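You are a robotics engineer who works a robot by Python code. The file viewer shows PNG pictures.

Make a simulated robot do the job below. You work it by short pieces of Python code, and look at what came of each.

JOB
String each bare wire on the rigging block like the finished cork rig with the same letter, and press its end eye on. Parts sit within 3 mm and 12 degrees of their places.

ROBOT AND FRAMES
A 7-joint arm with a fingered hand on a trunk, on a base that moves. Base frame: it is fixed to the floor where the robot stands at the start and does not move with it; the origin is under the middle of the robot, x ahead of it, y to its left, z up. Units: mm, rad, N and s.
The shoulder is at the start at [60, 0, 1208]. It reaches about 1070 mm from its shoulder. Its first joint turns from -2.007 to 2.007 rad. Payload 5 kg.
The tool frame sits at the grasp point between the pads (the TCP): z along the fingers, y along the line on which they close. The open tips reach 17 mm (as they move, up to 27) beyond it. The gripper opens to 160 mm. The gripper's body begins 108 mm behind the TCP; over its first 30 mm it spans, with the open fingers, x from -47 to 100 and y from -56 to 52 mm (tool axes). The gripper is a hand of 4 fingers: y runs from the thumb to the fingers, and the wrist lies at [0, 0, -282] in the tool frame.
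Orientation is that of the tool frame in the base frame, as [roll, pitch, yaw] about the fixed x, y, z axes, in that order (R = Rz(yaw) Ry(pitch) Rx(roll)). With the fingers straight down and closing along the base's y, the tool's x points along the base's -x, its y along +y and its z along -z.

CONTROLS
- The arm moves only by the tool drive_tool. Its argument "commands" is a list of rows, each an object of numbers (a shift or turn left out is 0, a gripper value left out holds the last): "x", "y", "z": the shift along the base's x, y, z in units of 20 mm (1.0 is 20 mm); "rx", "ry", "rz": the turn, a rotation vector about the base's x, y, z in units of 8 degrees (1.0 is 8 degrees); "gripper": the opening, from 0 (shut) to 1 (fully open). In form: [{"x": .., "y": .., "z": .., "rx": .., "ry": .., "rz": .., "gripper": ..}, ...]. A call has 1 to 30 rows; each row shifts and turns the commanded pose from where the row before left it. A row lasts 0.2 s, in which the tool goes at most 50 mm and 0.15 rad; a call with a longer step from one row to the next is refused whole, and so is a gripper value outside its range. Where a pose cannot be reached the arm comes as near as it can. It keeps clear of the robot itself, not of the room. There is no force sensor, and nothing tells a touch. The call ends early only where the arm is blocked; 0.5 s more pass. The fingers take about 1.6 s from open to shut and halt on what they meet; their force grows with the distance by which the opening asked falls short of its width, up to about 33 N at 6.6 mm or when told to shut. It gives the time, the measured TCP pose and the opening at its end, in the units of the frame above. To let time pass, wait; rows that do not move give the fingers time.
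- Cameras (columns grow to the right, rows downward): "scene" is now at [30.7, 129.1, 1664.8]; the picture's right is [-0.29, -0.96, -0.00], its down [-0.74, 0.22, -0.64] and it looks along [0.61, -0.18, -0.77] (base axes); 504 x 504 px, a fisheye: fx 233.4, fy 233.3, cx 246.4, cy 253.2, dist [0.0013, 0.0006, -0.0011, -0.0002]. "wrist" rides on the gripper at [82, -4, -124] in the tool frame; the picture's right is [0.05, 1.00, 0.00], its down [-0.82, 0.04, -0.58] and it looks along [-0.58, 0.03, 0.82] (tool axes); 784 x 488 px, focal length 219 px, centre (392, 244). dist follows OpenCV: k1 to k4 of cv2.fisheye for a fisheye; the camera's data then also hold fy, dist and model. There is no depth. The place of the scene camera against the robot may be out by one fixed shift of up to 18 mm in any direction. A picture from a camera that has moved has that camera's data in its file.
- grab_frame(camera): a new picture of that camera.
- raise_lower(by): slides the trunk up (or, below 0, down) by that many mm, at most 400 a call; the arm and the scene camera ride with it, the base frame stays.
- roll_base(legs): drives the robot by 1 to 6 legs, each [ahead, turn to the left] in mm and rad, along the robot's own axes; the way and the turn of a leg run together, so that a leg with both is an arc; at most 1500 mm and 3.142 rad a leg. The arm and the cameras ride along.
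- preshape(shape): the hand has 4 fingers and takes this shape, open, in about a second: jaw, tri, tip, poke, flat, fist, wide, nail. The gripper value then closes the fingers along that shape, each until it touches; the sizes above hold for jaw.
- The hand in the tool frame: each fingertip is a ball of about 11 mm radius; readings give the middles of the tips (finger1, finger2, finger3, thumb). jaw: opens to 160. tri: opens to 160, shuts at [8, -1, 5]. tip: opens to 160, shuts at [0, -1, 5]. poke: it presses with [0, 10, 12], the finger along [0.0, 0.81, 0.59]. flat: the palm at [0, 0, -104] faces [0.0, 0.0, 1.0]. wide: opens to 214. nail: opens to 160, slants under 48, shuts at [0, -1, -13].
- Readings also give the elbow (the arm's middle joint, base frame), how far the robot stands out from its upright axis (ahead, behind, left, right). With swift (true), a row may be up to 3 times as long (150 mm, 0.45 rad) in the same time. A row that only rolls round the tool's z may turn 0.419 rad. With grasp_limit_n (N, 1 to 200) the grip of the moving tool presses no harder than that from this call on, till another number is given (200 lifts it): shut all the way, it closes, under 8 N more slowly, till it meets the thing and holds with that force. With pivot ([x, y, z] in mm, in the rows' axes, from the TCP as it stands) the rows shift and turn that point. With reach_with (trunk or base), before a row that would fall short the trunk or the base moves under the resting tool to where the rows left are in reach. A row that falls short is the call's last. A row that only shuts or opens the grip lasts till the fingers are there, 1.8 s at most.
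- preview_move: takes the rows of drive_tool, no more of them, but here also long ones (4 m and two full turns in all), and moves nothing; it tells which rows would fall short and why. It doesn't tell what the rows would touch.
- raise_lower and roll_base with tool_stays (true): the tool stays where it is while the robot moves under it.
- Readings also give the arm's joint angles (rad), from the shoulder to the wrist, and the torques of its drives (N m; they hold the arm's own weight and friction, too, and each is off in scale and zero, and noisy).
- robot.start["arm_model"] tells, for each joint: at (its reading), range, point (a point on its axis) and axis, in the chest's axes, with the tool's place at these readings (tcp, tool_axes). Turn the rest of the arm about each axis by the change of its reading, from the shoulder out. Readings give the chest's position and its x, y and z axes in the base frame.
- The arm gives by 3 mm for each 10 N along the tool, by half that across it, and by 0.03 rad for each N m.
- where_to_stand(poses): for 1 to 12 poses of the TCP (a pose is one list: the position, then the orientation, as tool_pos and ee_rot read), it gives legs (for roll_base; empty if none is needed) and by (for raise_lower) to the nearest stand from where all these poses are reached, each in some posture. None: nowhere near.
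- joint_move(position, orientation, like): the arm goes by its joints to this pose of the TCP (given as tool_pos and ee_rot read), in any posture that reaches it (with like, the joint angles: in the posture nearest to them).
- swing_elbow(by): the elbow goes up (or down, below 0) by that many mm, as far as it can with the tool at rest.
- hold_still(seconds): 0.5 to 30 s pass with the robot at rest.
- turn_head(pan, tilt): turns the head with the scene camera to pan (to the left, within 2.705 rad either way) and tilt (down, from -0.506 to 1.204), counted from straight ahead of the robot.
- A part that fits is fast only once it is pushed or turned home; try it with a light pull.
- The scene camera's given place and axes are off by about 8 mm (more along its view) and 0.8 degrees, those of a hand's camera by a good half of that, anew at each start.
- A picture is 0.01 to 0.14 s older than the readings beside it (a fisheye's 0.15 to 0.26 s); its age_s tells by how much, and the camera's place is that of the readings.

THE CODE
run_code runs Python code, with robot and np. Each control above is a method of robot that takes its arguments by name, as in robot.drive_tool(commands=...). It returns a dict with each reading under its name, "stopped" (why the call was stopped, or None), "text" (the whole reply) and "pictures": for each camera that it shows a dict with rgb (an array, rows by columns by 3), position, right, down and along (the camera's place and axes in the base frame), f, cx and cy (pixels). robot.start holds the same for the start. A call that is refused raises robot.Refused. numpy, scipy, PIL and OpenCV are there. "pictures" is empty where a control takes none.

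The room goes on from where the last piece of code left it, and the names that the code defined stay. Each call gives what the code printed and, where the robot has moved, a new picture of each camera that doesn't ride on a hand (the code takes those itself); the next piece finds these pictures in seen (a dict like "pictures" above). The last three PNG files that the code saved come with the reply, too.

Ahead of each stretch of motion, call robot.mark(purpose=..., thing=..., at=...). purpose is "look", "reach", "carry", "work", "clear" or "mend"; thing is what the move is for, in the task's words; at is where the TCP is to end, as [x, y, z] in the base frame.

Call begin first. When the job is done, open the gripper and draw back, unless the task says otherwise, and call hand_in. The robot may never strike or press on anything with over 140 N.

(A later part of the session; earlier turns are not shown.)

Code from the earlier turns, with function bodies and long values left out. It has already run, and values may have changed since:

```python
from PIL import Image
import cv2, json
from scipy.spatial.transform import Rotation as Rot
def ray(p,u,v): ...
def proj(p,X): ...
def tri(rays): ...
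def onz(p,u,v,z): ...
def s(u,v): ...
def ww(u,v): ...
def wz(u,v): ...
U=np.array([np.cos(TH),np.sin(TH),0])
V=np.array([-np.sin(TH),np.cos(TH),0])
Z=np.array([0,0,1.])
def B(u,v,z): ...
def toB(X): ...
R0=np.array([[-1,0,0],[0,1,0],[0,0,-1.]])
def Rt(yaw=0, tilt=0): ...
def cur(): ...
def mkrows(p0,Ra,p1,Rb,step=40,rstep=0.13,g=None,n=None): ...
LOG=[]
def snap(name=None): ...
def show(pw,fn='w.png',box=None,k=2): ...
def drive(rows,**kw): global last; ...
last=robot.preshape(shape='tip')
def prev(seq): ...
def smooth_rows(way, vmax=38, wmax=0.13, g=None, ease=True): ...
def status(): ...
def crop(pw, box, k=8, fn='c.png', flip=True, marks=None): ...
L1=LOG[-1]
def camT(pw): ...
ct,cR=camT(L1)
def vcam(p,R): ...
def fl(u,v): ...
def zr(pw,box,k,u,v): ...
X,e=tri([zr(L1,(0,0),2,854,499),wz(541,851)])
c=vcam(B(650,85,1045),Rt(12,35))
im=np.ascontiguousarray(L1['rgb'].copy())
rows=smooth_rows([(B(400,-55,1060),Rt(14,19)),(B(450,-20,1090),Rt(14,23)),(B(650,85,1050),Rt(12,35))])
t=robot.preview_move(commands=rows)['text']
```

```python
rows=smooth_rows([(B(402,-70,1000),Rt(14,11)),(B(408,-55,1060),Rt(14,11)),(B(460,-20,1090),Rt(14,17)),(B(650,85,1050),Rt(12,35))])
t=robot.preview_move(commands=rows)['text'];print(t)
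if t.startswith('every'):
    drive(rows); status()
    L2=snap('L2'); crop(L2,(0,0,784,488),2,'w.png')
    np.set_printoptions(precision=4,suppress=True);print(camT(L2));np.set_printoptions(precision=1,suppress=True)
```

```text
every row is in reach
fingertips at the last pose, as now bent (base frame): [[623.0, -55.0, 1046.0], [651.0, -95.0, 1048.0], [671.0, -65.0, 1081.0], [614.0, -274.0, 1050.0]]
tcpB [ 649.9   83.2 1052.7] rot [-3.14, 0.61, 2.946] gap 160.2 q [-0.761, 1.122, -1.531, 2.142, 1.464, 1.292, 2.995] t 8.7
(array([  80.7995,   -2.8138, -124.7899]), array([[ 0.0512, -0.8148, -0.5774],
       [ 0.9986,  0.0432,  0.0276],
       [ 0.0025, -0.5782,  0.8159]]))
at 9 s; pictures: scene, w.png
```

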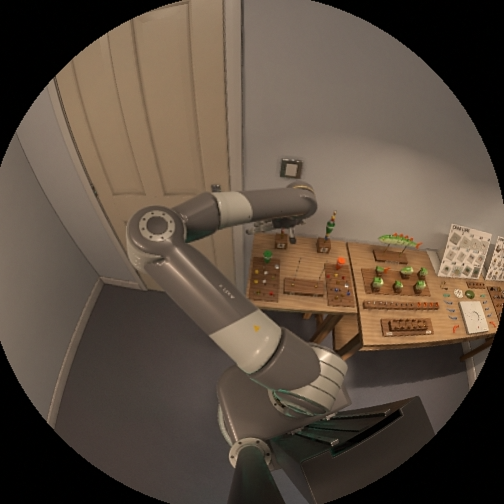

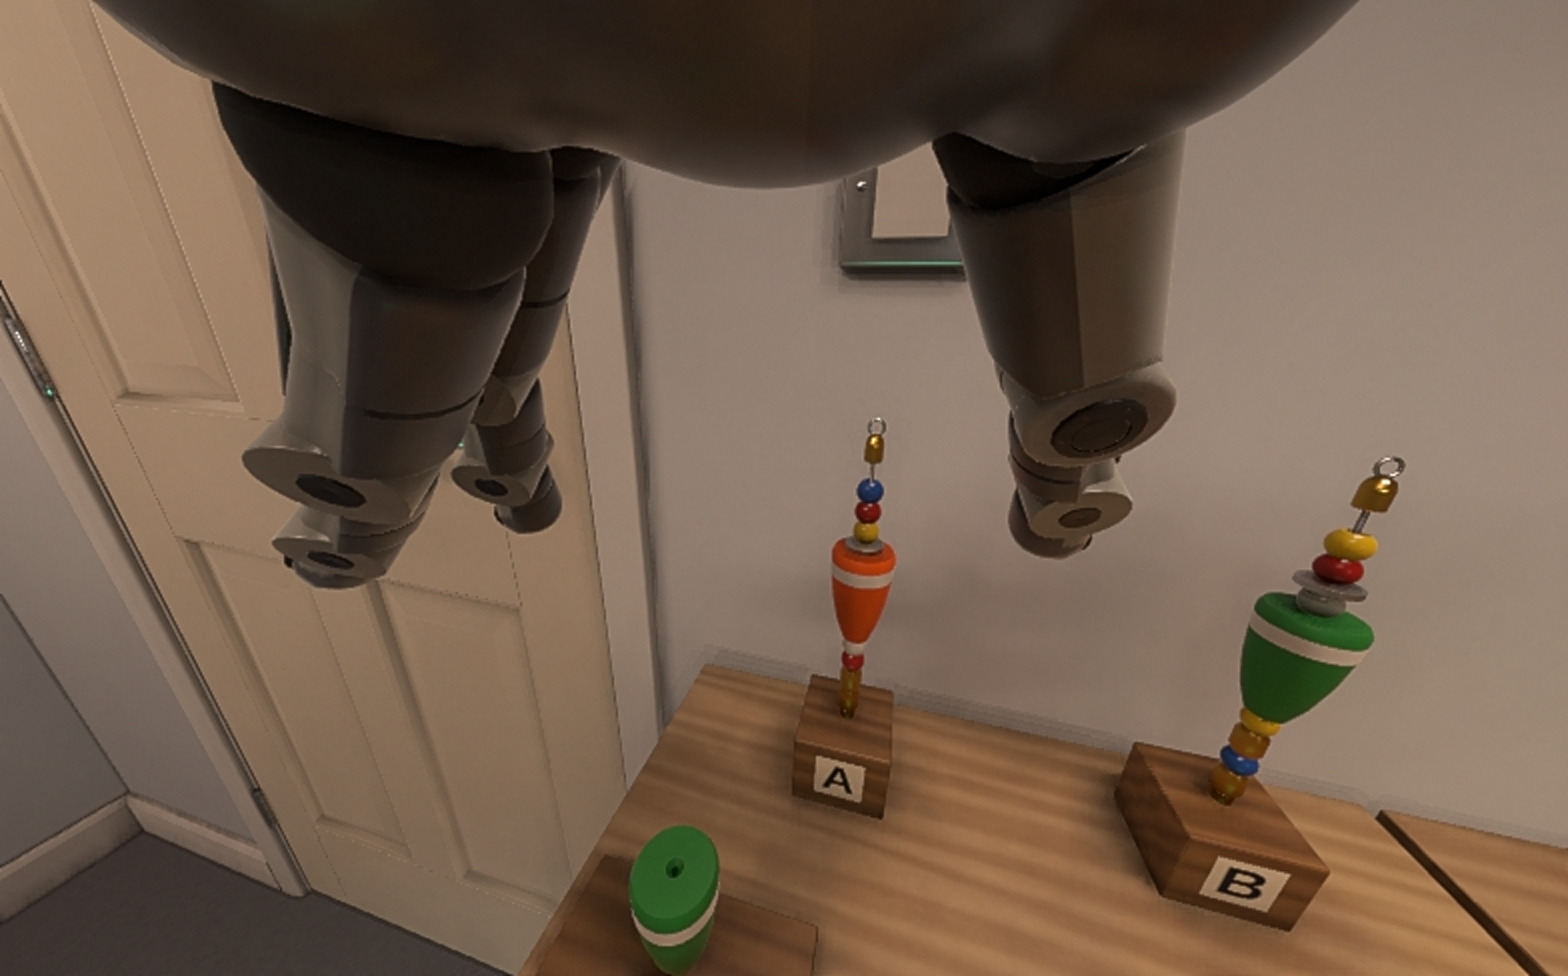

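```python
def rectify(pw,center,half_w,half_h,k=6,fn=None):
    # virtual view on a vertical plane through center, facing the camera; k px per mm
    d=center-pw['position']; d[2]=0; d/=np.linalg.norm(d); r=np.cross(d,Z)
    xs=np.arange(-half_w*k,half_w*k)/k; ys=np.arange(-half_h*k,half_h*k)/k
    X=center+xs[None,:,None]*r-ys[:,None,None]*Z
    uv=proj(pw,X).astype(np.float32)
    out=cv2.remap(pw['rgb'],uv[...,0],uv[...,1],cv2.INTER_CUBIC)
    if fn: Image.fromarray(out).save(fn)
    return out
a=rectify(L2,B(732,56,970),35,110);b=rectify(L2,B(733,-149,970),35,110)
Image.fromarray(np.hstack([a,b])).save('a.png')
Image.fromarray(np.hstack([crop(L2,(405,200,465,300),10,None),crop(L2,(615,220,715,320),10,None)])).save('b.png')
```

```text
at 9 s; pictures: a.png, b.png
```

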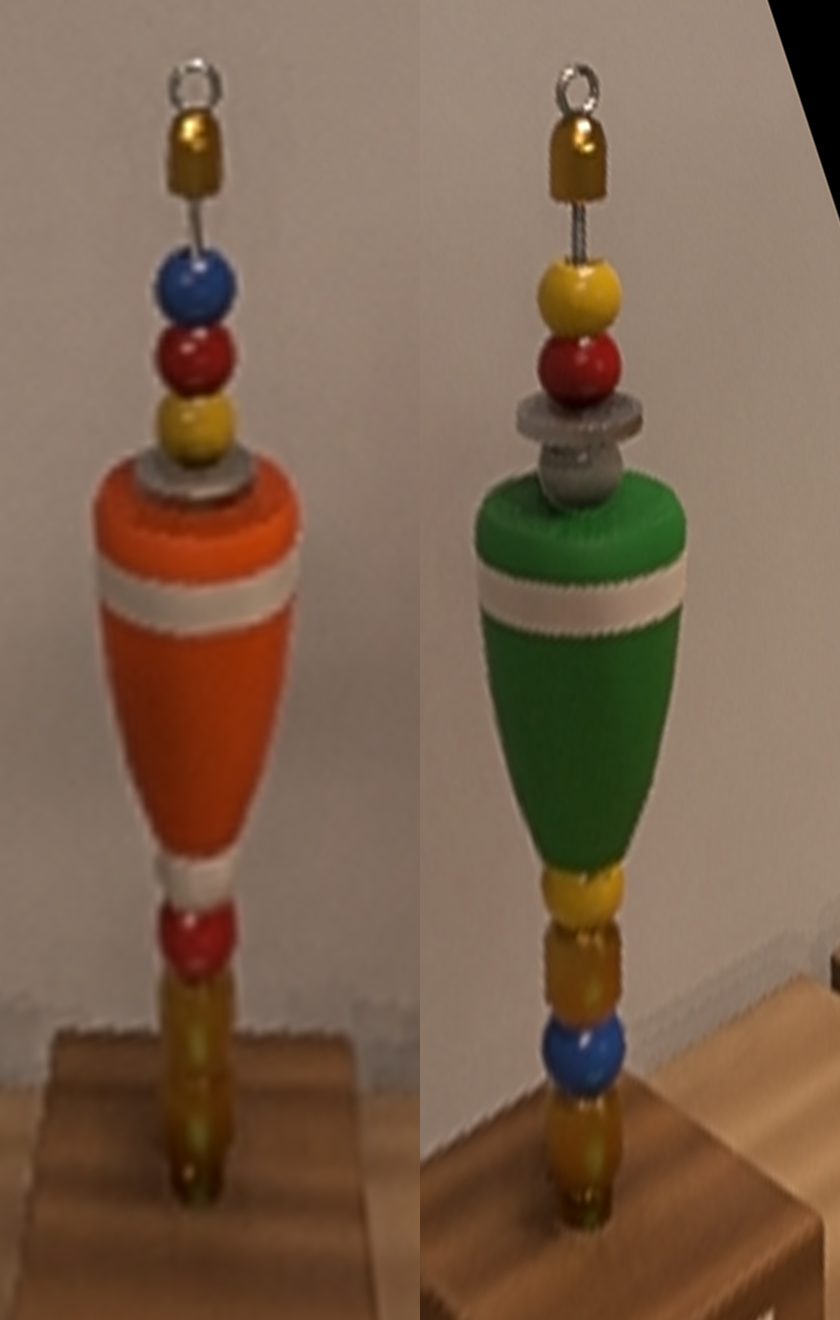

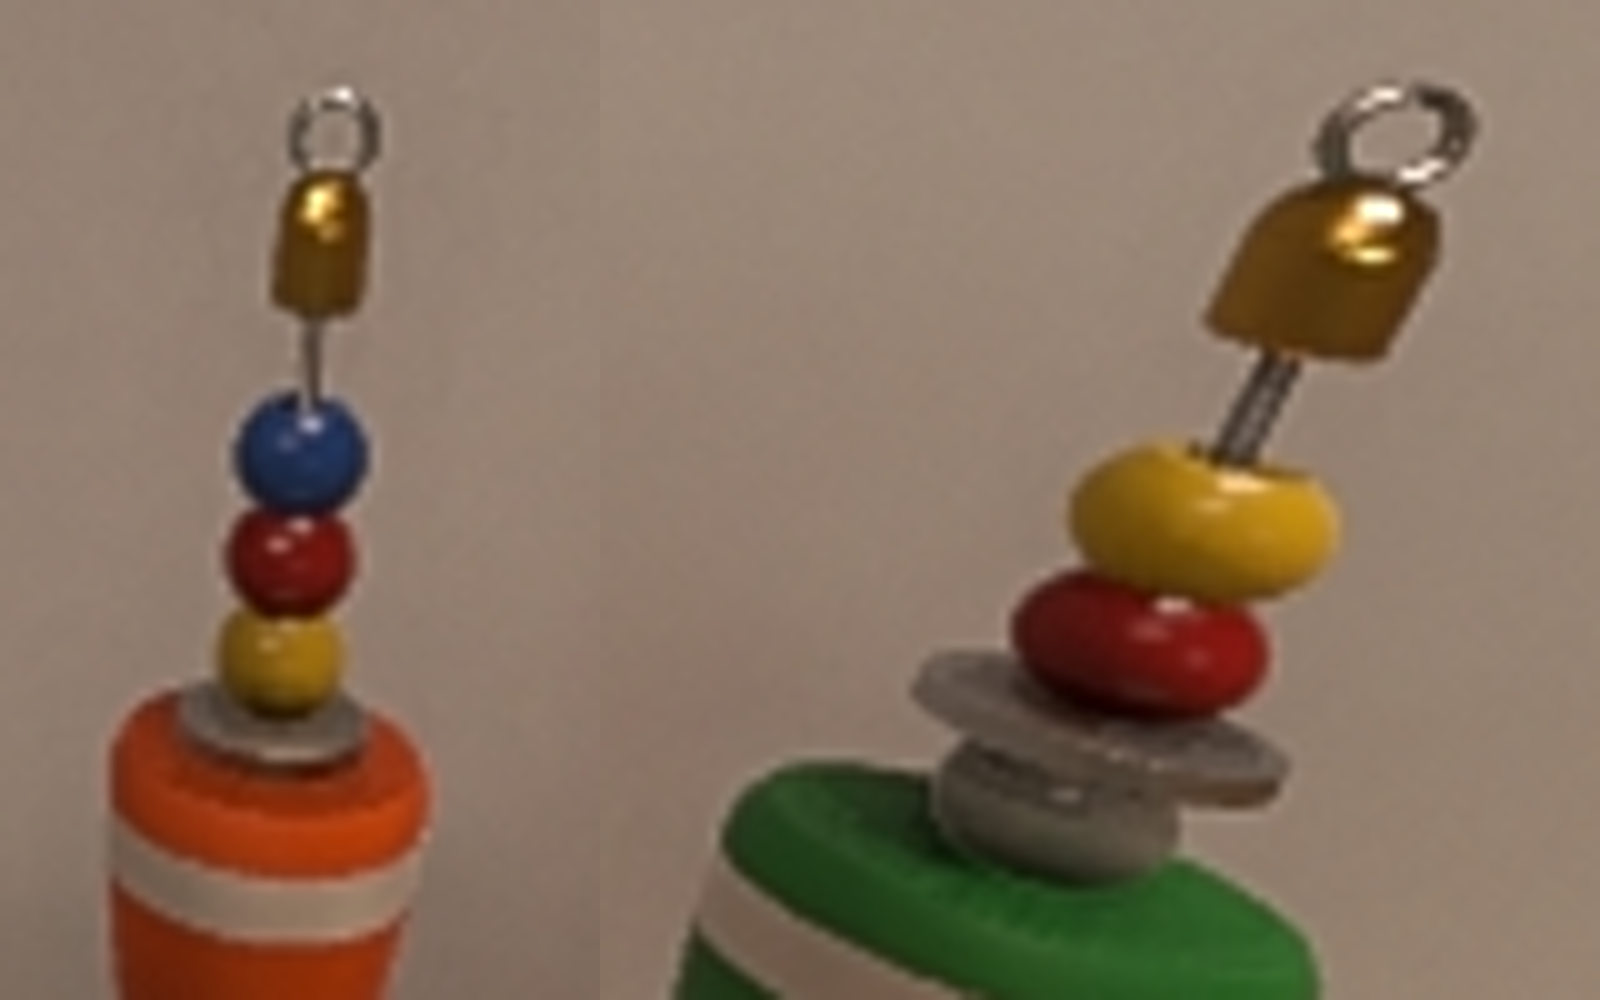

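```python
# track the commanded pose myself: the readings carry about 1 mm of noise
def E(r): return Rot.from_euler('xyz',r).as_matrix()
am=robot.start['arm_model']
c0=np.array(am['tcp'])+[0,0,1208.]; Rc0=R0.copy()
c1=c0+B(400,-80,930)-LOG[1]['tcp']; Rc1=Rt(15,15)@E(LOG[1]['rot']).T@Rc0
c2=c1+B(650,85,1050)-L1['tcp']; Rc2=Rt(12,35)@E(L1['rot']).T@Rc1
LOG[0]['cmd']=LOG[1]['cmd']=(c0,Rc0); L1['cmd']=(c1,Rc1); L2['cmd']=(c2,Rc2)
CMD=[c2.copy(),Rc2.copy()]
def cur(): return CMD[0].copy(),CMD[1].copy()
def drive(rows,**kw):
    global last
    last=robot.drive_tool(commands=rows,**kw)
    for r in rows:
        CMD[0]=CMD[0]+20*np.array([r.get(k,0) for k in 'xyz'])
        CMD[1]=Rot.from_rotvec(np.radians(8)*np.array([r.get(k,0) for k in ('rx','ry','rz')])).as_matrix()@CMD[1]
    if last['stopped']: print('STOPPED',last['stopped'],last['text'])
    return last
def snap(name=None):
    r=robot.grab_frame(camera='wrist'); pw=dict(r['pictures']['wrist'])
    pw['tcp']=np.array(last['tool_pos'],float); pw['rot']=np.array(last['ee_rot'],float); pw['gap']=last['finger_gap']; pw['tips']=np.array(last['fingertips']); pw['name']=name; pw['cmd']=cur(); pw['q']=np.array(last['joint angles'])
    LOG.append(pw); return pw
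np.set_printoptions(precision=4,suppress=True)
for q in LOG:
    c,Rc=q['cmd']; print(q['name'],Rc.T@(q['position']-c), Rc.T@(q['tcp']-c), Rot.from_matrix(Rc.T@E(q['rot'])).as_rotvec(), Rot.from_matrix(Rc.T@np.stack([q['right'],q['down'],q['along']],1)).as_rotvec())
np.set_printoptions(precision=1,suppress=True)
def topview(pw,z,u0=400,u1=660,v0=-290,v1=200,k=3):
    us=np.arange(u1*k,u0*k,-1)/k; vs=np.arange(v1*k,v0*k,-1)/k
    X=us[:,None,None]*U+vs[None,:,None]*V+z*Z
    uv=proj(pw,X).astype(np.float32)
    out=cv2.remap(pw['rgb'],uv[...,0],uv[...,1],cv2.INTER_CUBIC)
    return out
S2=robot.grab_frame(camera='scene')['pictures']['scene']
ims=[topview(q,845) for q in (LOG[1],L1,S2)]
for i,im in enumerate(ims): Image.fromarray(im).save(f't{i}.png')
```

```text
start [  80.8   -5.6 -124. ] [-1.1  0.   0. ] [0.0006 0.     0.0016] [-0.4913 -0.4653  1.4678]
tip [  80.8   -5.6 -124. ] [-1.1  0.   0. ] [0.0006 0.     0.0016] [-0.4914 -0.4653  1.4679]
L1 [  80.203    -3.6527 -120.8775] [0.3506 1.1367 2.9086] [0.0015 0.0038 0.0028] [-0.4865 -0.4665  1.4699]
L2 [  80.3977   -3.5356 -125.0514] [ 0.1851 -0.6277  0.1144] [ 0.0001  0.0047 -0.0014] [-0.4864 -0.465   1.4659]
at 9 s; pictures: t0.png, t1.png, t2.png
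```

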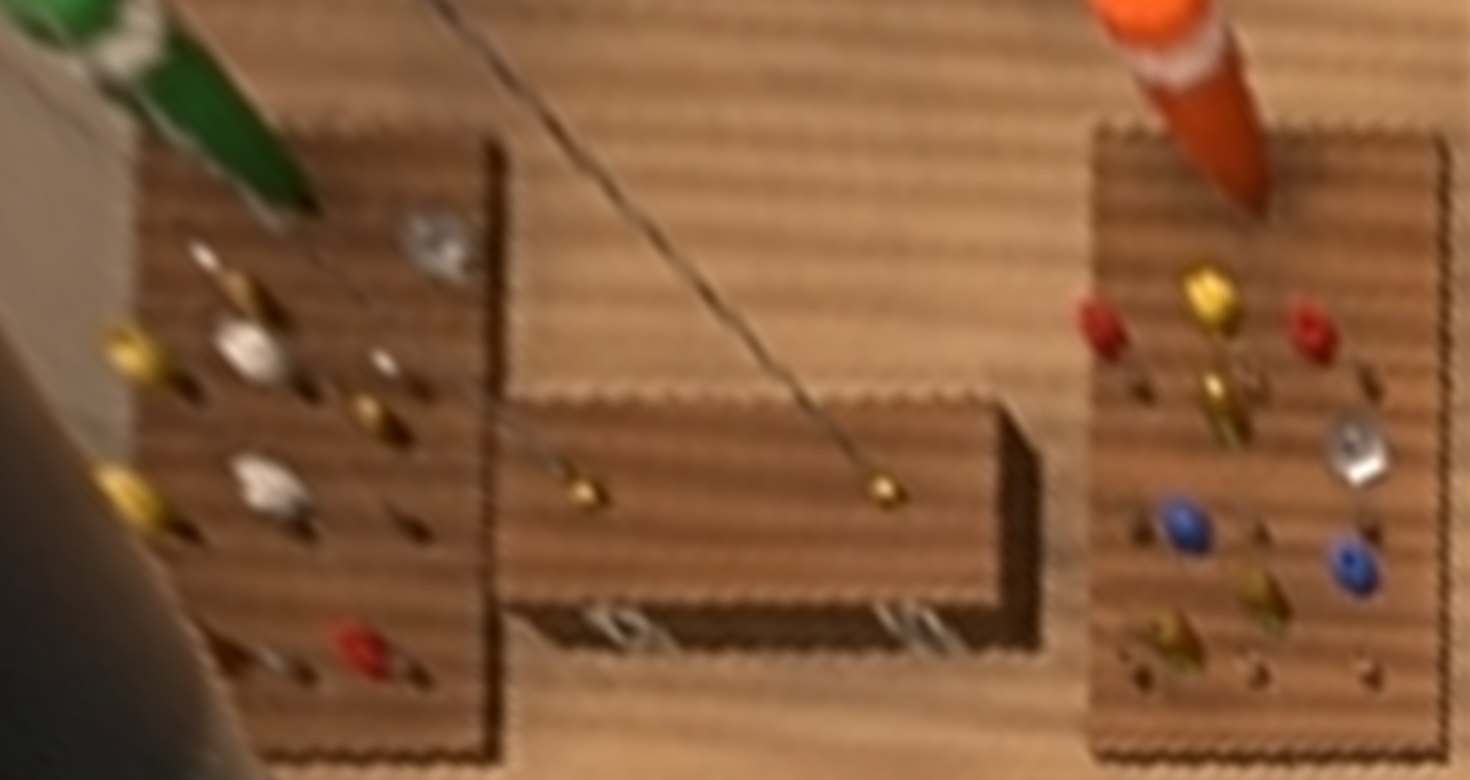

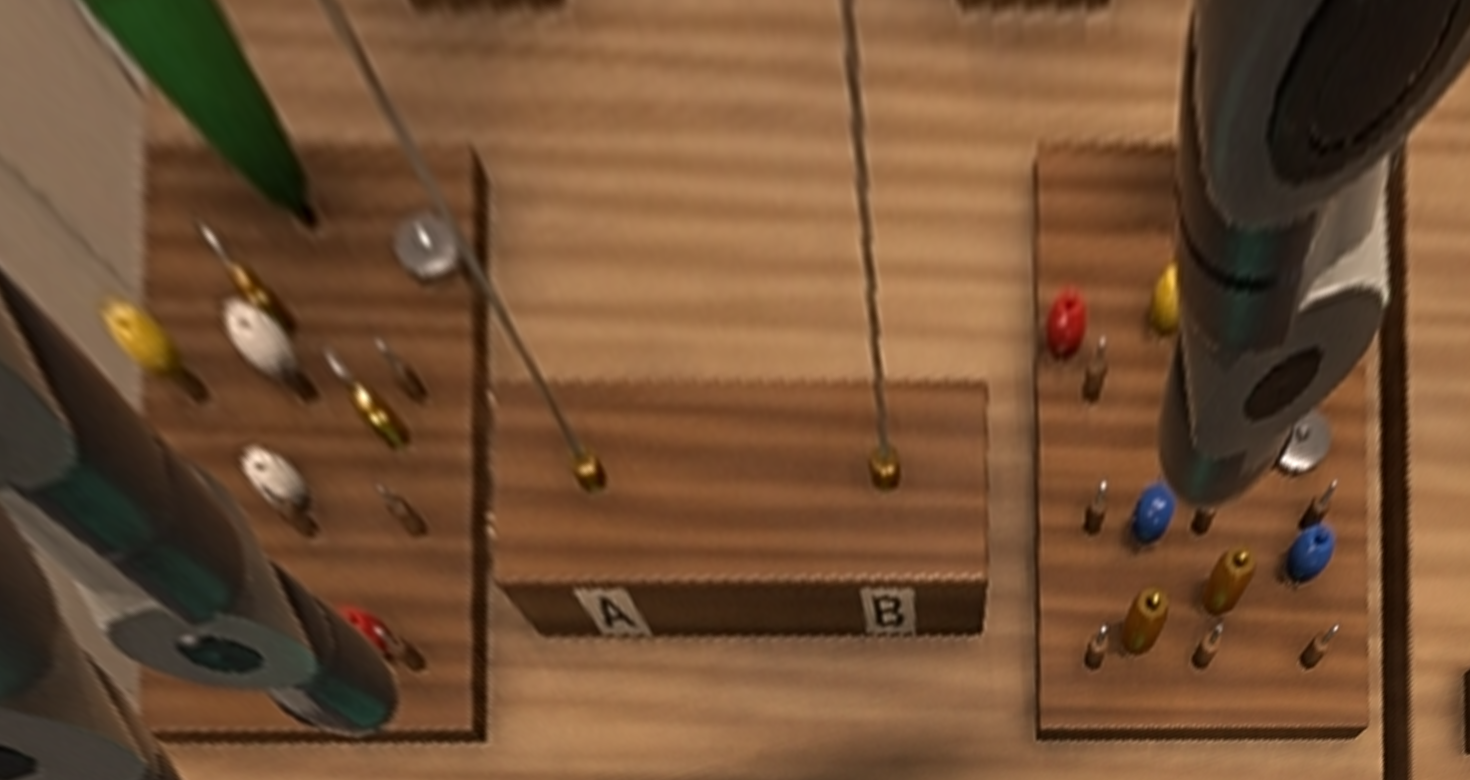

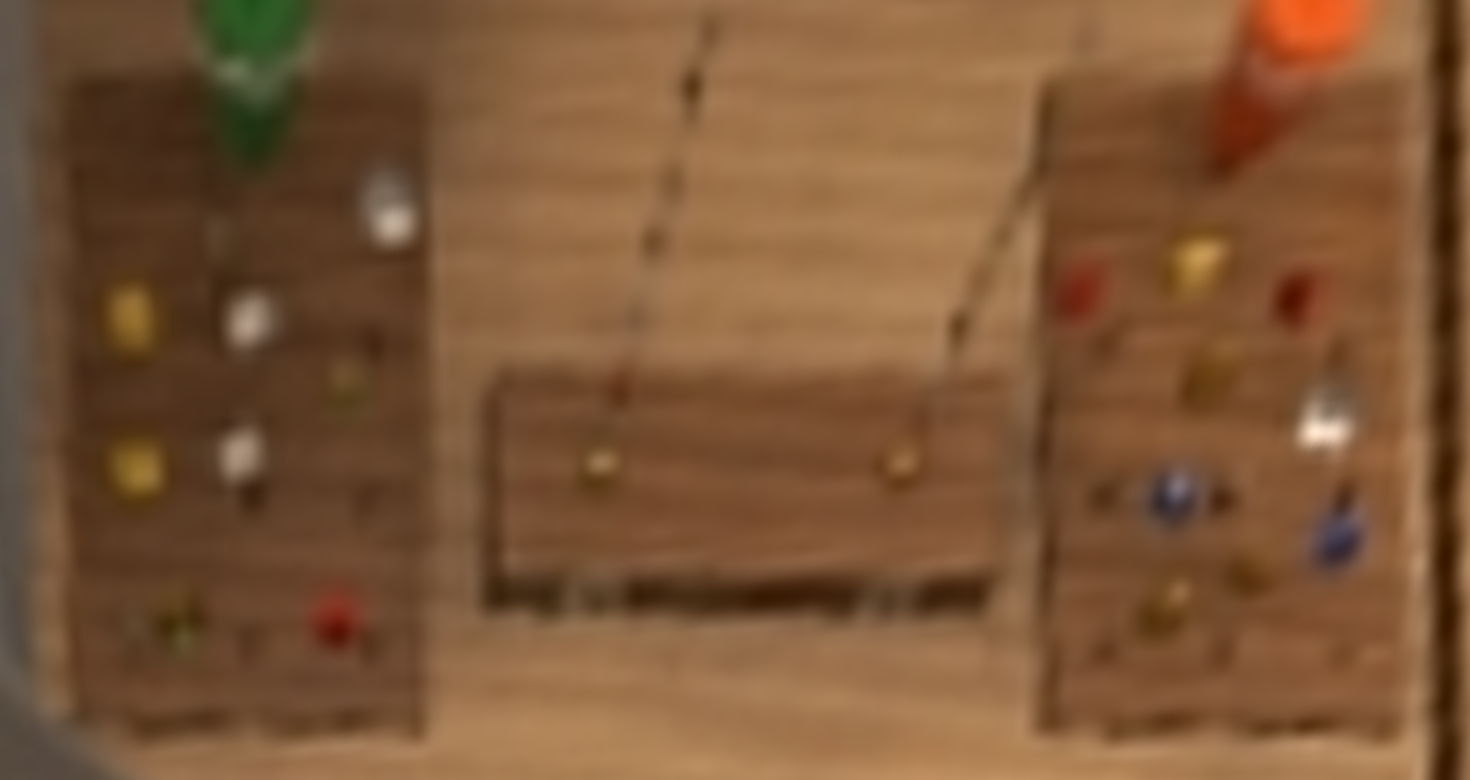

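```python
def tv(pw,x,y,z=845,u1=660,v1=200,k=3):
    X=B(u1-y/k,v1-x/k,z); d=X-pw['position']; return pw['position'],d/np.linalg.norm(d)
cor={
'redR1':((1103,328),(1066,322),(1080,293)),'yelR':((1213,297),(1168,298),(1197,263)),'redR2':((1312,333),None,(1296,297)),
'brassR3':((1226,410),None,(1207,378)),'discR':((1358,450),(1302,442),(1326,418)),'blue1':((1186,525),(1153,513),(1173,495)),
'blue2':((1354,566),(1311,552),(1337,538)),'brassR1':((1178,640),(1146,620),(1167,610)),'brassR2':((1265,598),(1230,581),(1248,572)),
'discL':((437,245),(427,246),(388,212)),'eye1':((255,298),(258,292),None),'eye2':((380,418),(378,414),(345,382)),
'wh1':((252,350),(258,338),(250,320)),'wh2':((270,485),(273,477),(241,455)),'yelL1':((137,354),(141,335),(131,317)),'yelL2':((133,497),None,(136,467)),
'redL':((362,650),(366,630),(337,620)),'brassL':((228,652),None,(178,622)),'colA':((586,491),(589,470),(599,466)),'colB':((885,490),(885,468),(898,465)),
'pR00':((1143,680),(1096,658),None),'pR02':((1371,679),(1311,657),None),'pR20':((1143,392),(1093,390),None),'pL02':((420,680),(414,660),None),'pL22':((420,390),(416,389),None),
'trR_nl':((1093,748),(1039,729),None),'trR_nr':((1440,748),(1366,728),None),'trR_fl':((1095,130),(1040,146),None),'trL_nr':((487,748),(473,731),None),
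'blk_nr':((1000,602),(987,581),None),'blk_fr':((1000,400),(987,384),None),'gtip':((310,205),(305,212),None)}
for n,c in cor.items():
    if c[1] is not None:
        X,e=tri([tv(LOG[1],*c[0]),tv(L1,*c[1])]); 
        print(n,toB(X),e, '' if c[2] is None else toB(onz(S2,*proj(S2,B(660-c[2][1]/3,200-c[2][0]/3,845)),X[2]))-toB(X))
```

```text
redR1 [ 565.2 -158.3  833.5] [2.3, 2.3] [ 5.3 -5.8  0. ]
yelR [ 577.5 -195.   831.3] [1.9, 1.9] [ 4.7 -9.4  0. ]
discR [ 527.7 -243.8  829.2] [2.5, 2.5] [ 3.4 -5.3  0. ]
blue1 [ 496.5 -188.   835. ] [2.2, 2.2] [ 4.9 -6.9  0. ]
blue2 [ 484.6 -244.5  832.9] [2.5, 2.5] [ 3.5 -6.7  0. ]
brassR1 [ 458.  -185.3  835.1] [3.0, 3.0] [ 4.4 -7.5  0. ]
brassR2 [ 472.4 -214.9  834.7] [2.7, 2.7] [ 3.2 -5.5  0. ]
discL [584.5  61.2 840. ] [0.8, 0.8] [8.5 9.1 0. ]
eye1 [554.8 107.5 850.6] [0.3, 0.3] 
eye2 [519.3  71.7 846.8] [0.3, 0.3] [12.1 13.4  0. ]
wh1 [530.9  99.6 857.2] [0.5, 0.5] [13.8 17.3  0. ]
wh2 [487.9  95.  856.7] [0.2, 0.2] [12.9 24.9  0. ]
yelL1 [523.5 127.8 863.3] [1.0, 1.0] [17.9 27.9  0. ]
redL [418.8  40.2 879.3] [1.5, 1.5] [14.6 49.3  0. ]
colA [488.9  -4.5 855.6] [1.6, 1.6] [8.9 6.5 0. ]
colB [496.4 -96.1 848.7] [2.3, 2.3] [ 6.3 -2.2  0. ]
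pR00 [ 449.2 -169.5  829.2] [3.3, 3.3] 
pR02 [ 450.8 -247.8  827.6] [3.3, 3.3] 
pR20 [ 547.8 -169.1  828.6] [2.2, 2.2] 
pL02 [426.   46.7 858.7] [2.4, 2.4] 
pL22 [531.9  62.4 843.4] [0.4, 0.4] 
trR_nl [ 427.8 -149.9  824.6] [2.4, 2.4] 
trR_nr [ 428.4 -270.7  824.1] [2.6, 2.6] 
trR_fl [ 641.  -150.7  826. ] [1.9, 1.9] 
trL_nr [421.1  51.  833.9] [2.2, 2.2] 
blk_nr [ 465.2 -129.5  842.1] [2.8, 2.8] 
blk_fr [ 532.  -129.7  842.4] [2.2, 2.2] 
gtip [598.6 104.8 838.9] [0.4, 0.4]
at 9 s; pictures: none, as the robot has not moved
```

```python
print(toB(onz(S2,*proj(S2,B(660-622/3,200-178/3,845)),835)), toB(onz(LOG[1],*proj(LOG[1],B(660-652/3,200-228/3,845)),835)))
tgt=B(455,141,880)
robot.mark(purpose='reach',thing='brass weight for wire A',at=list(map(float,tgt)))
rows=smooth_rows([(B(560,125,1050),Rt(45,14)),(B(470,141,990),Rt(85,0)),(B(455,141,940),Rt(90,0)),(tgt,Rt(90,0))],g=0.15)
t=robot.preview_move(commands=rows)['text'];print(len(rows),t)
if t.startswith('every'):
    drive(rows); status(); print(last['fingertips'])
    H1=snap('H1'); crop(H1,(0,0,784,488),2,'w.png')
```

```text
[458.5 140.8 835. ] [450.4 137.  835. ]
15 every row is in reach
fingertips at the last pose, as now bent (base frame): [[350.0, -31.0, 893.0], [391.0, -16.0, 874.0], [374.0, 24.0, 893.0], [559.0, -90.0, 876.0]]
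tcpB [455. 141. 880.] rot [-3.14, -0.005, -1.98] gap 23.8 q [-0.833, 1.028, -1.122, 2.218, 1.042, 1.07, 2.087] t 12.2
[[30.2, 123.5, -13.2], [-0.3, 22.4, 6.4], [-29.8, 124.4, -15.6], [0.1, -25.4, 4.1]]
at 12 s; pictures: scene, w.png
```

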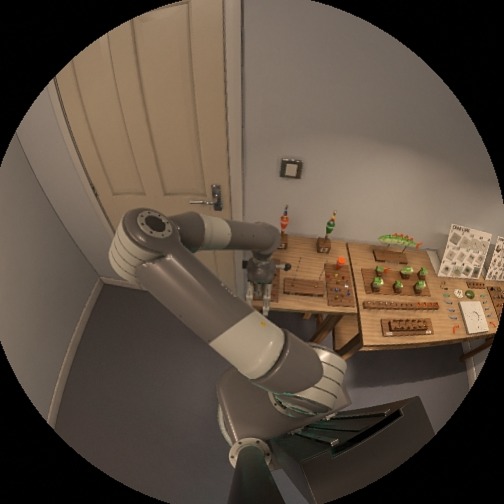

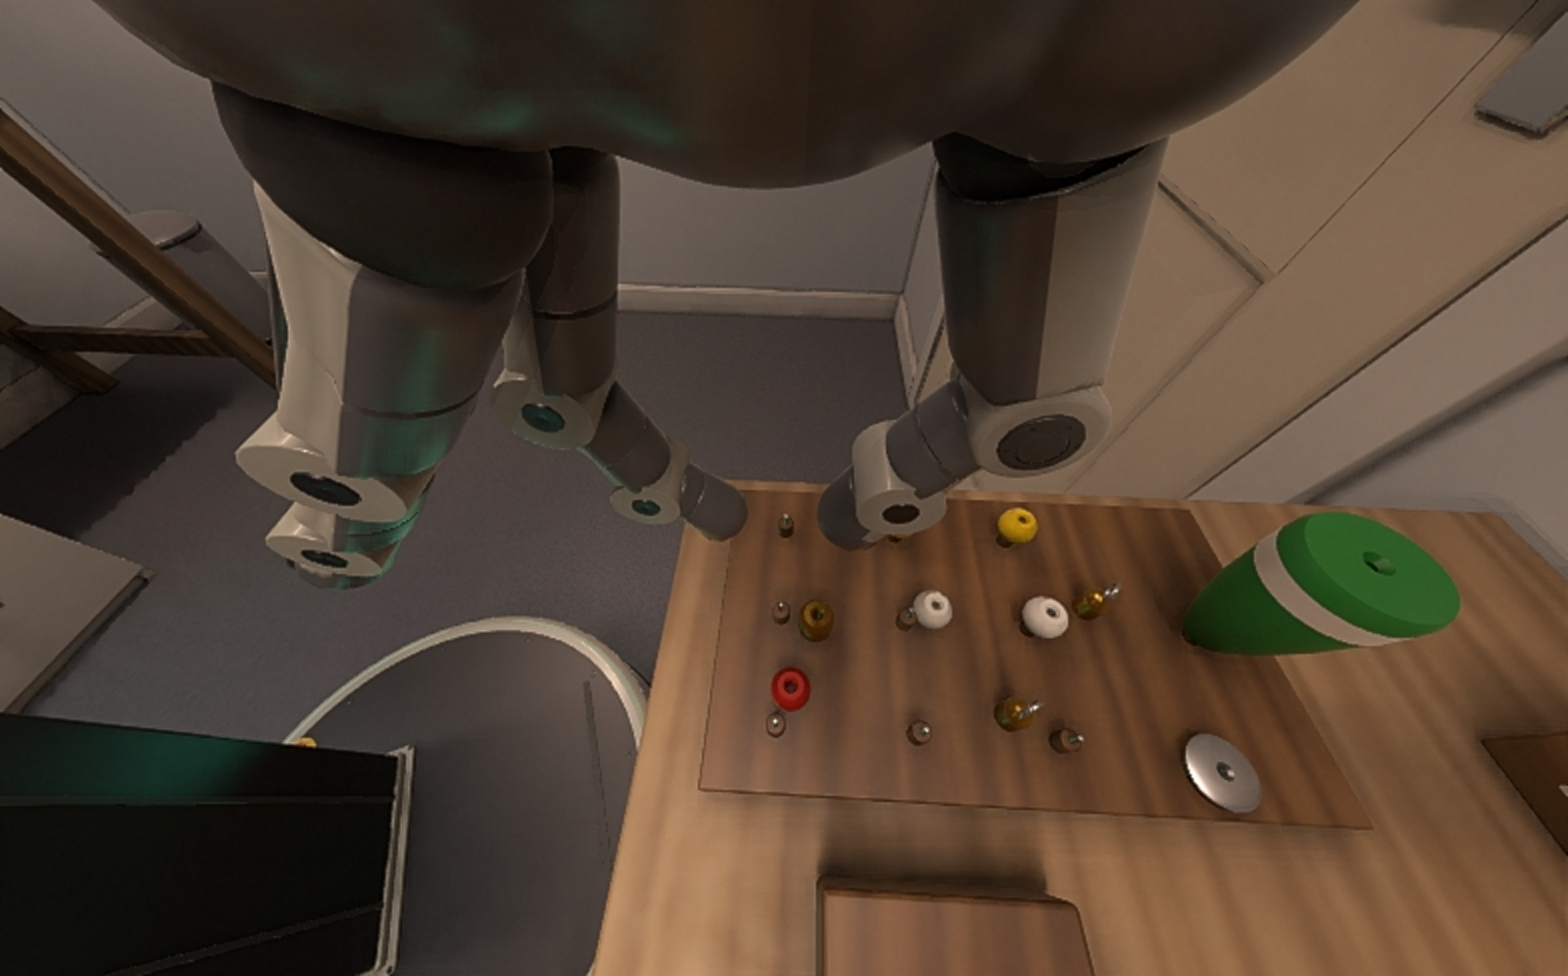

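```python
crop(H1,(340,230,660,420),5,'a.png')
ims=[topview(q,832,420,650,40,200,4) for q in (LOG[1],L1,H1,S2)]
Image.fromarray(np.hstack(ims[:2])).save('b.png');Image.fromarray(np.hstack(ims[2:])).save('c.png')
np.set_printoptions(precision=4,suppress=True)
q=H1;c,Rc=q['cmd']; print(q['name'],Rc.T@(q['position']-c), Rc.T@(q['tcp']-c), Rot.from_matrix(Rc.T@E(q['rot'])).as_rotvec(), Rot.from_matrix(Rc.T@np.stack([q['right'],q['down'],q['along']],1)).as_rotvec())
np.set_printoptions(precision=1,suppress=True)
```

```text
H1 [  81.1916   -3.8047 -123.6   ] [-0.5273  0.1049  0.9   ] [ 0.0016  0.005  -0.001 ] [-0.4872 -0.4644  1.4668]
at 12 s; pictures: a.png, b.png, c.png
```

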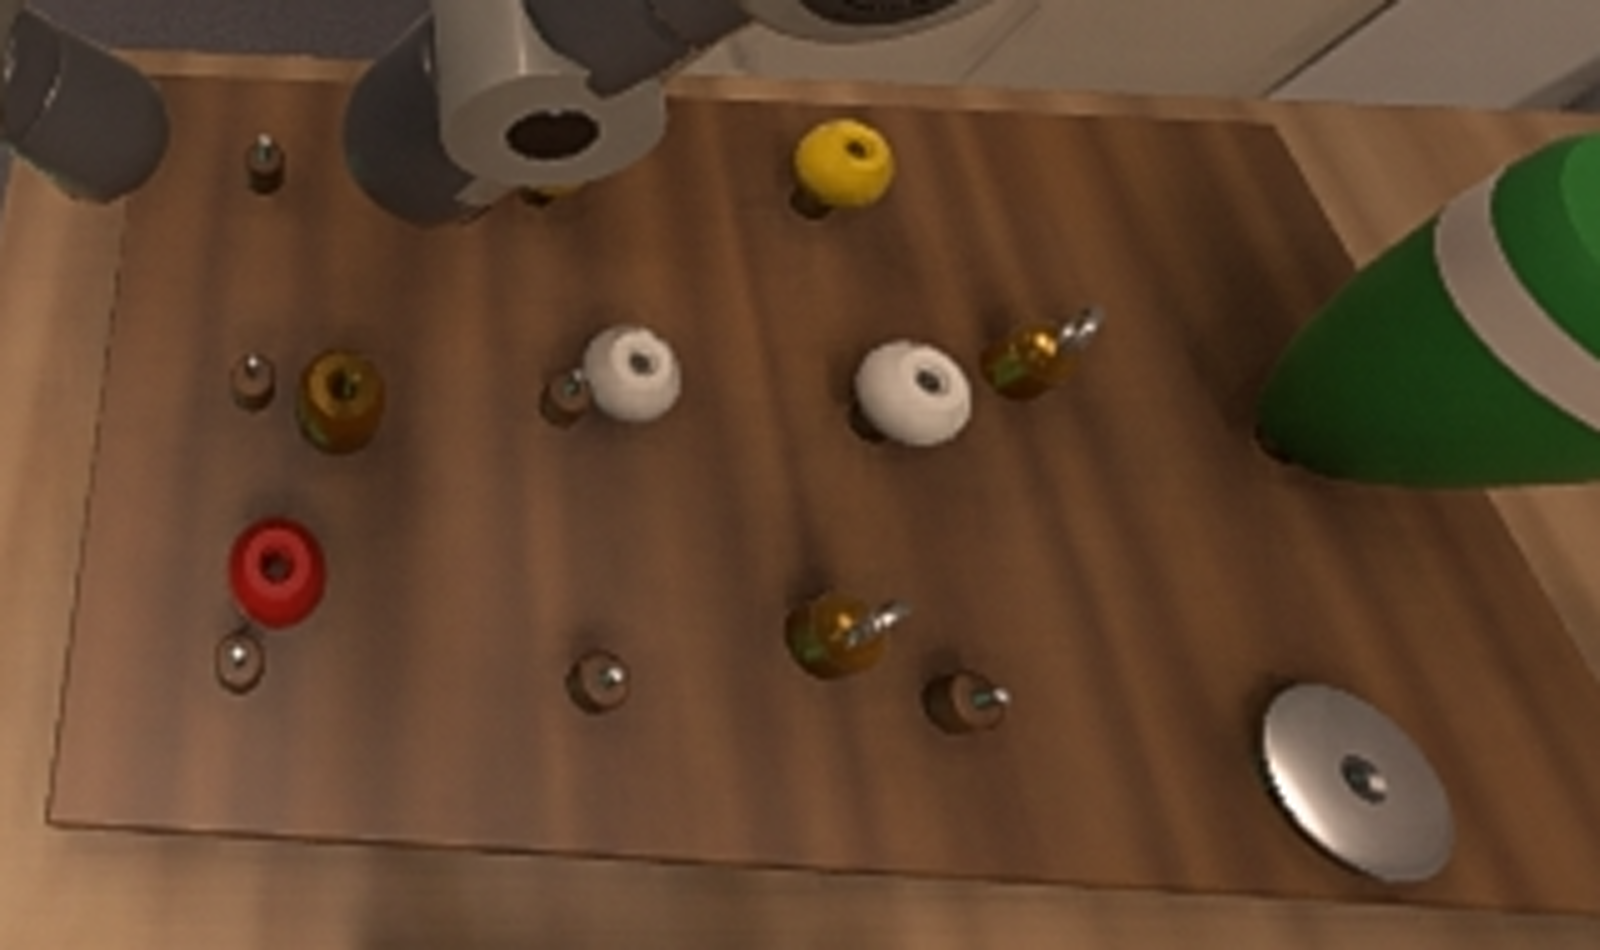

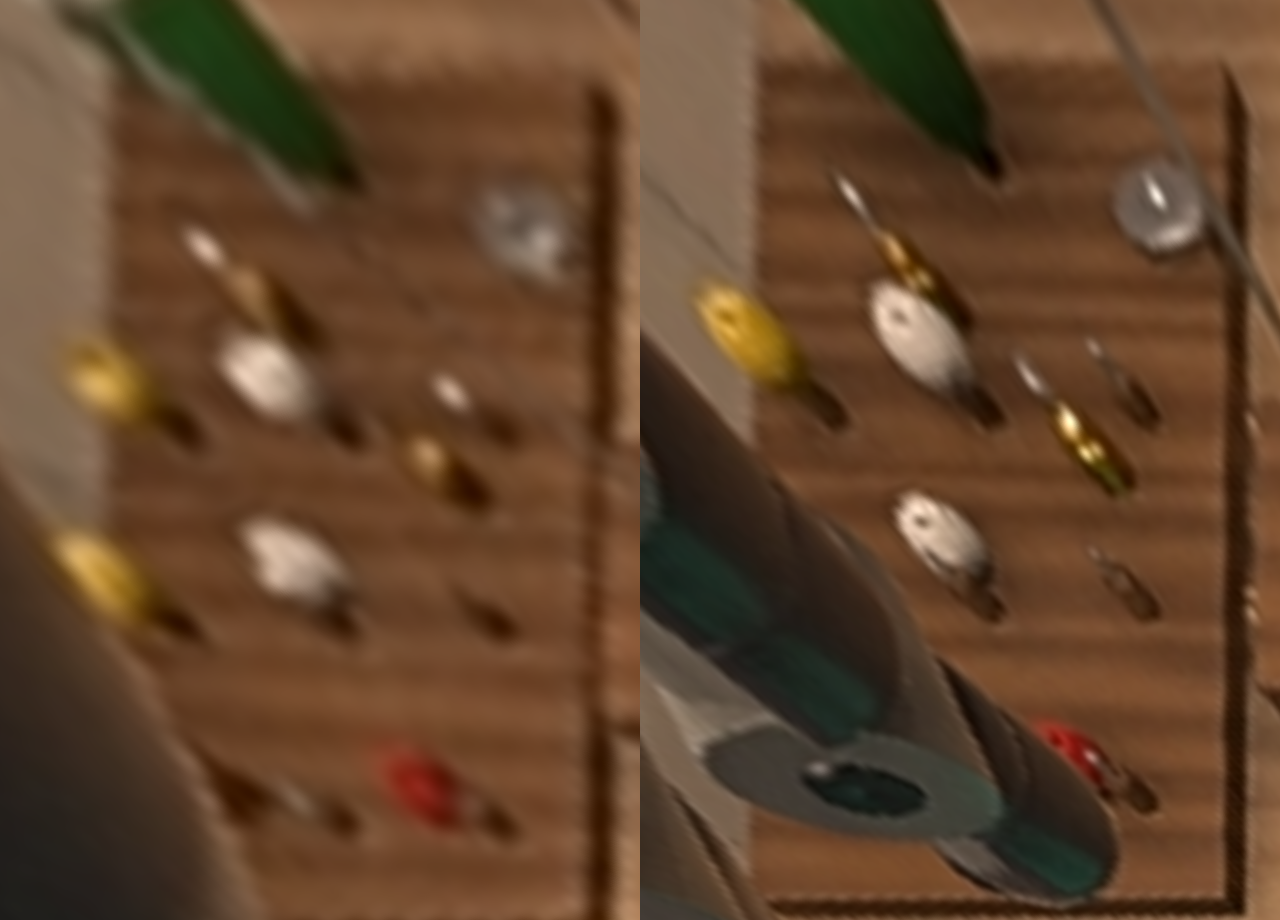

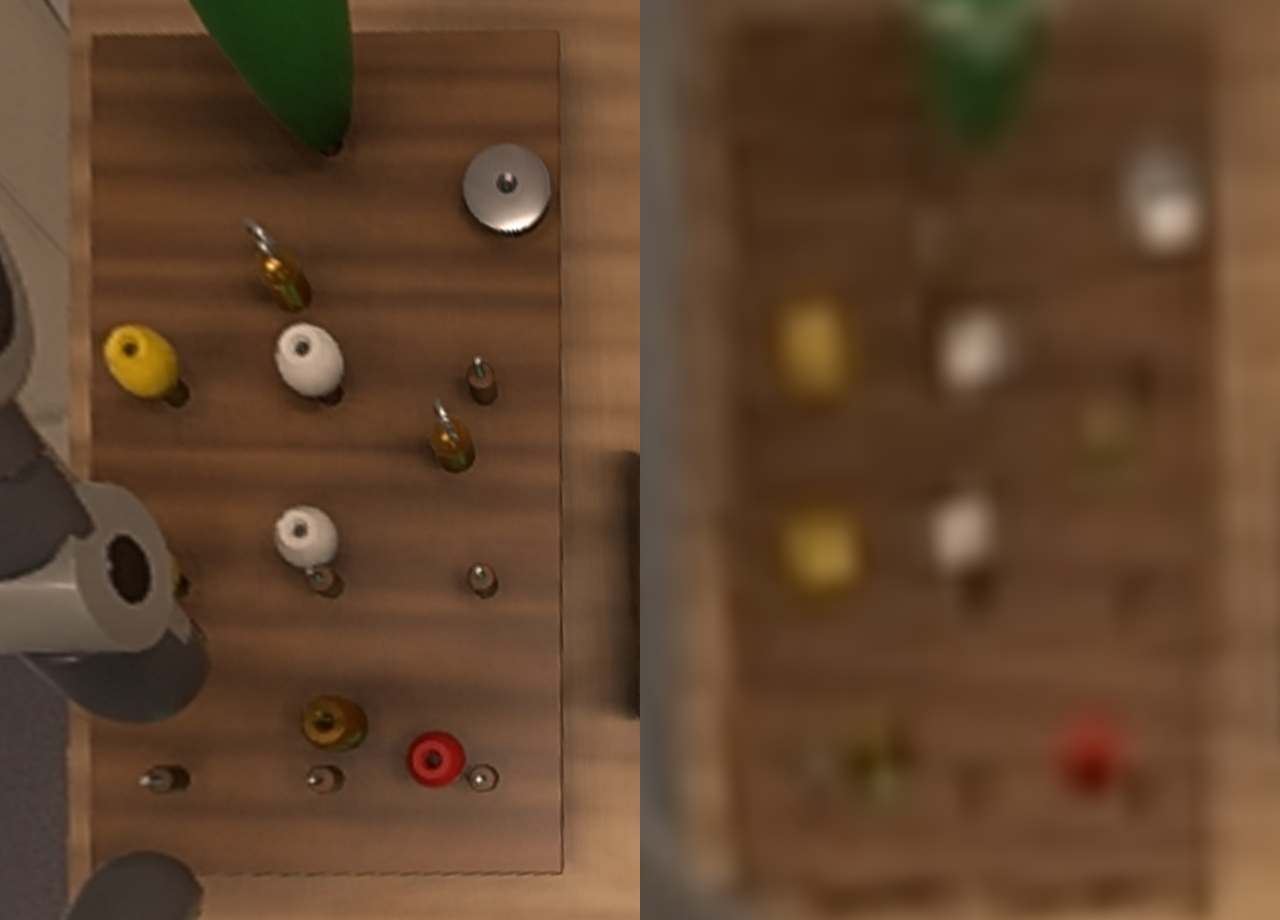

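```python
src=r'''
import numpy as np, cv2
from scipy.spatial.transform import Rotation as Rot
from scipy.optimize import least_squares
from scipy.ndimage import map_coordinates
from PIL import Image
TH=np.radians(-23.5)
RB=Rot.from_euler('z',TH).as_matrix()     # bench -> base
CT0=np.array([82,-4,-124.]); CR0=Rot.from_rotvec([-0.4913,-0.4660,1.4678]).as_matrix()
def rv(v): return Rot.from_rotvec(v).as_matrix()
def tool_prior(pw):
    "tool pose in bench frame from the readings"
    Rr=Rot.from_euler('xyz',pw['rot']).as_matrix()
    Rc=np.stack([pw['right'],pw['down'],pw['along']],1)@CR0.T
    R=Rot.from_matrix([Rr,Rc]).mean().as_matrix()
    p=(pw['tcp']+pw['position']-R@np.array([81,-4,-124.]))/2
    if np.linalg.norm(pw['cmd'][0]-p)<4: p=0.65*p+0.35*pw['cmd'][0]
    return RB.T@p,RB.T@R
class Cam:
    def __init__(s,p,R,he,K):
        s.tp,s.tR=p,R
        s.o=p+R@(CT0+he[:3]); s.R=R@rv(he[3:]*1e-3)@CR0; s.f,s.cx,s.cy=K
    def pr(s,X):
        c=(np.asarray(X,float)-s.o)@s.R
        return np.stack([s.cx+s.f*c[...,0]/c[...,2],s.cy+s.f*c[...,1]/c[...,2]],-1)
    def depth(s,X): return ((np.asarray(X,float)-s.o)@s.R)[...,2]
    def ray(s,uv):
        uv=np.asarray(uv,float)
        d=np.stack([(uv[...,0]-s.cx)/s.f,(uv[...,1]-s.cy)/s.f,np.ones(uv.shape[:-1])],-1)@s.R.T
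        return d/np.linalg.norm(d,axis=-1,keepdims=True)
    def onz(s,uv,z):
        d=s.ray(uv); return s.o+d*((z-s.o[2])/d[...,2])[...,None]
def samp(img,P):
    return np.stack([map_coordinates(img[...,c],[P[...,1],P[...,0]],order=1,mode='nearest') for c in range(3)],-1)
def box_corners(b):
    cu,cv,a,hu,hv=b[:5]; a=a*1e-3
    e1=np.array([np.cos(a),np.sin(a)]);e2=np.array([-np.sin(a),np.cos(a)])
    return np.array([[cu,cv]+su*hu*e1+sv*hv*e2 for su,sv in((-1,-1),(1,-1),(1,1),(-1,1))])
def woody(c):
    return (c[...,0]>1.18*c[...,1])&(c[...,0]<2.2*c[...,1]+4)&(c[...,1]>1.12*c[...,2])&(c[...,1]<2.3*c[...,2]+6)
def line_res(cam,P,Q,uv):
    n=np.cross(P-cam.o,Q-cam.o)@cam.R; n=n/np.hypot(n[0],n[1])
    return n[0]*(uv[:,0]-cam.cx)+n[1]*(uv[:,1]-cam.cy)+n[2]*cam.f
def sph_res(cam,C,r,uv):
    d=C-cam.o; L=np.linalg.norm(d)
    return (np.arccos(np.clip(cam.ray(uv)@d/L,-1,1))-np.arcsin(r/L))*cam.f
def edge_along(img,P,N,win,score):
    "P,N: points and unit normals; score(colours)->value that rises along N"
    t=np.arange(-win-1,win+1.01,0.25)
    c=samp(img,P[:,None]+t[None,:,None]*N[:,None]); v=score(c)
    g=v[:,4:]-v[:,:-4]; tt=t[2:-2]
    gs=g.copy(); gs[:,np.abs(tt)>win]=-1e9
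    i=gs.argmax(1); k=np.arange(len(P)); gm=g[k,i]
    w=np.clip(g-0.5*gm[:,None],0,None)*(np.abs(tt[None]-tt[i][:,None])<=1.25)
    off=(w*tt).sum(1)/(w.sum(1)+1e-9)
    return P+off[:,None]*N,gm,off
def lum(c): return c@np.array([.3,.59,.11])
def find_line(pw,cam,P,Q,inside,win,sign=1,test='both',minc=8):
    "edge P-Q; the normal points away from the point inside; sign +1: brighter outside"
    img=pw['img']; n=int(np.linalg.norm(Q-P)/0.5)
    X=P+(Q-P)*np.linspace(0.02,0.98,n)[:,None]; X=X[cam.depth(X)>30]
    if len(X)<2: return np.zeros((0,2))
    uv=cam.pr(X); ok=(uv[:,0]>6)&(uv[:,0]<777)&(uv[:,1]>6)&(uv[:,1]<481); X=X[ok];uv=uv[ok]
    if len(X)<10: return np.zeros((0,2))
    d=uv[-1]-uv[0]; L=np.linalg.norm(d)
    if L<6: return np.zeros((0,2))
    d/=L; N=np.array([-d[1],d[0]]); m=X[len(X)//2]
    e=inside-m; e-=(Q-P)*(e@(Q-P))/((Q-P)@(Q-P)); e/=np.linalg.norm(e)
    if (cam.pr(m+e)-cam.pr(m))@N>0: N=-N
    uv=uv[0]+np.arange(0,L,2.0)[:,None]*d; NN=np.tile(N,(len(uv),1))
    p,g,off=edge_along(img,uv,NN,win,lambda c:sign*lum(c))
    ok=(g>minc)&(np.abs(off)<win-0.1)&woody(samp(img,p-1.8*NN))
    if test=='both': ok&=woody(samp(img,p+1.8*NN))
    if 'mask' in pw: ok&=~pw['mask'][np.clip(p[:,1].astype(int),0,487),np.clip(p[:,0].astype(int),0,783)]
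    return p[ok]
def find_sphere(pw,cam,C,r,win,col=None,minc=12):
    img=pw['img']; d=C-cam.o; L=np.linalg.norm(d); d=d/L
    if cam.depth(C)<30: return np.zeros((0,2))
    a=np.cross(d,[0.3,0.2,1]);a/=np.linalg.norm(a);b=np.cross(d,a)
    c=cam.pr(C)
    if not(8<c[0]<775 and 8<c[1]<479): return np.zeros((0,2))
    n=int(max(12,2*np.pi*r/L*cam.f/1.5))
    t=np.linspace(0,2*np.pi,n,endpoint=False); e=np.cos(t)[:,None]*a+np.sin(t)[:,None]*b
    S=r*(np.sqrt(1-(r/L)**2)*e-r/L*d)
    keep=np.abs(S[:,2])<0.8*r
    uv=cam.pr(C+S); T=np.roll(uv,-1,0)-np.roll(uv,1,0); N=np.stack([T[:,1],-T[:,0]],1);N/=np.linalg.norm(N,axis=1,keepdims=True)
    N*=np.sign(((uv-c)*N).sum(1))[:,None]; uv=uv[keep];N=N[keep]
    sc={'red':lambda c:c[...,0]-1.5*c[...,1],'blue':lambda c:c[...,2]-0.8*c[...,0],'yel':lambda c:c[...,1]-1.2*c[...,2],'wh':lambda c:c[...,2]}[col]
    p,g,off=edge_along(img,uv,N,win,lambda c:-sc(c))
    ok=(g>minc)&(np.abs(off)<win-0.1)
    if 'mask' in pw: ok&=~pw['mask'][np.clip(p[:,1].astype(int),0,487),np.clip(p[:,0].astype(int),0,783)]
    return p[ok]
'''
open('vis.py','w').write(src); exec(src)
for q in LOG: q['img']=q['rgb'].astype(float)
HE=np.zeros(6); KK=np.array([218.7,391.5,243.5])
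def cam0(pw): return Cam(*tool_prior(pw),HE,KK)
def F(x,y,box=(0,0),k=1): return np.array([783-(box[0]+(x+.5)/k-.5),487-(box[1]+(y+.5)/k-.5)])
def tri2(obs): return tri([(c.o,c.ray(uv)) for c,uv in obs])
cH,cL,cL2=cam0(H1),cam0(L1),cam0(L2)
h=lambda x,y:(cH,F(x,y,(340,230),5)); l=lambda x,y:(cL,F(x,y,(250,80),7))
print('yel',tri2([h(844,165),l(235,851)]));print('wh1',tri2([h(913,393),l(377,880)]));print('wh2',tri2([h(632,374),l(265,992)]))
print('red',tri2([h(277,573),l(222,1177)]))
print('tray nr',tri2([h(48,822),(cL,F(579,547,(0,0),2))]));print('tray fr',tri2([(cH,F(1371,828,(0,0),2)),l(772,803),(cL2,F(817,927,(0,0),2))]))
print('tray fl',tri2([h(1275,125),(cL2,F(603,856,(0,0),2))]))
print('cork top',tri2([(cH,F(1380,563,(0,0),2)),l(484,564),(cL2,F(675,868,(0,0),2))]))
print('disc',tri2([h(1364,778),l(658,852)]))
print('pin',tri2([h(612,677),l(402,1033)]), tri2([h(1000,696),l(528,913)]))
print('blk',tri2([(cH,F(824,893,(0,0),2)),l(490,1172)]))
print('table corner',tri2([(cH,F(1500,514,(0,0),2)),(cL2,F(707,665,(0,0),2))]))
```

```text
yel (array([552.4, 158.9, 842.3]), [1.3, 1.3])
wh1 (array([552.9, 119.7, 841.7]), [1.4, 1.4])
wh2 (array([514. , 123.5, 833.8]), [1.4, 1.4])
red (array([459.2,  91.2, 833.6]), [1.0, 1.0])
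tray nr (array([430. ,  59.9, 824.7]), [0.6, 0.6])
tray fr (array([648.1,  60.8, 825.8]), [0.5, 2.7, 2.3])
tray fl (array([648.5, 181.6, 825.4]), [0.0, 0.0])
cork top (array([619.4, 119.8, 893.7]), [0.2, 2.0, 1.9])
disc (array([603.4,  74. , 831.4]), [1.3, 1.3])
pin (array([503.5,  79.8, 840.1]), [1.3, 1.3]) (array([553.4,  80.1, 840.4]), [1.3, 1.3])
blk (array([470.4,  38.5, 840.6]), [1.2, 1.2])
table corner (array([811.2, 191.8, 817.2]), [0.9, 0.9])
at 12 s; pictures: none, as the robot has not moved
```

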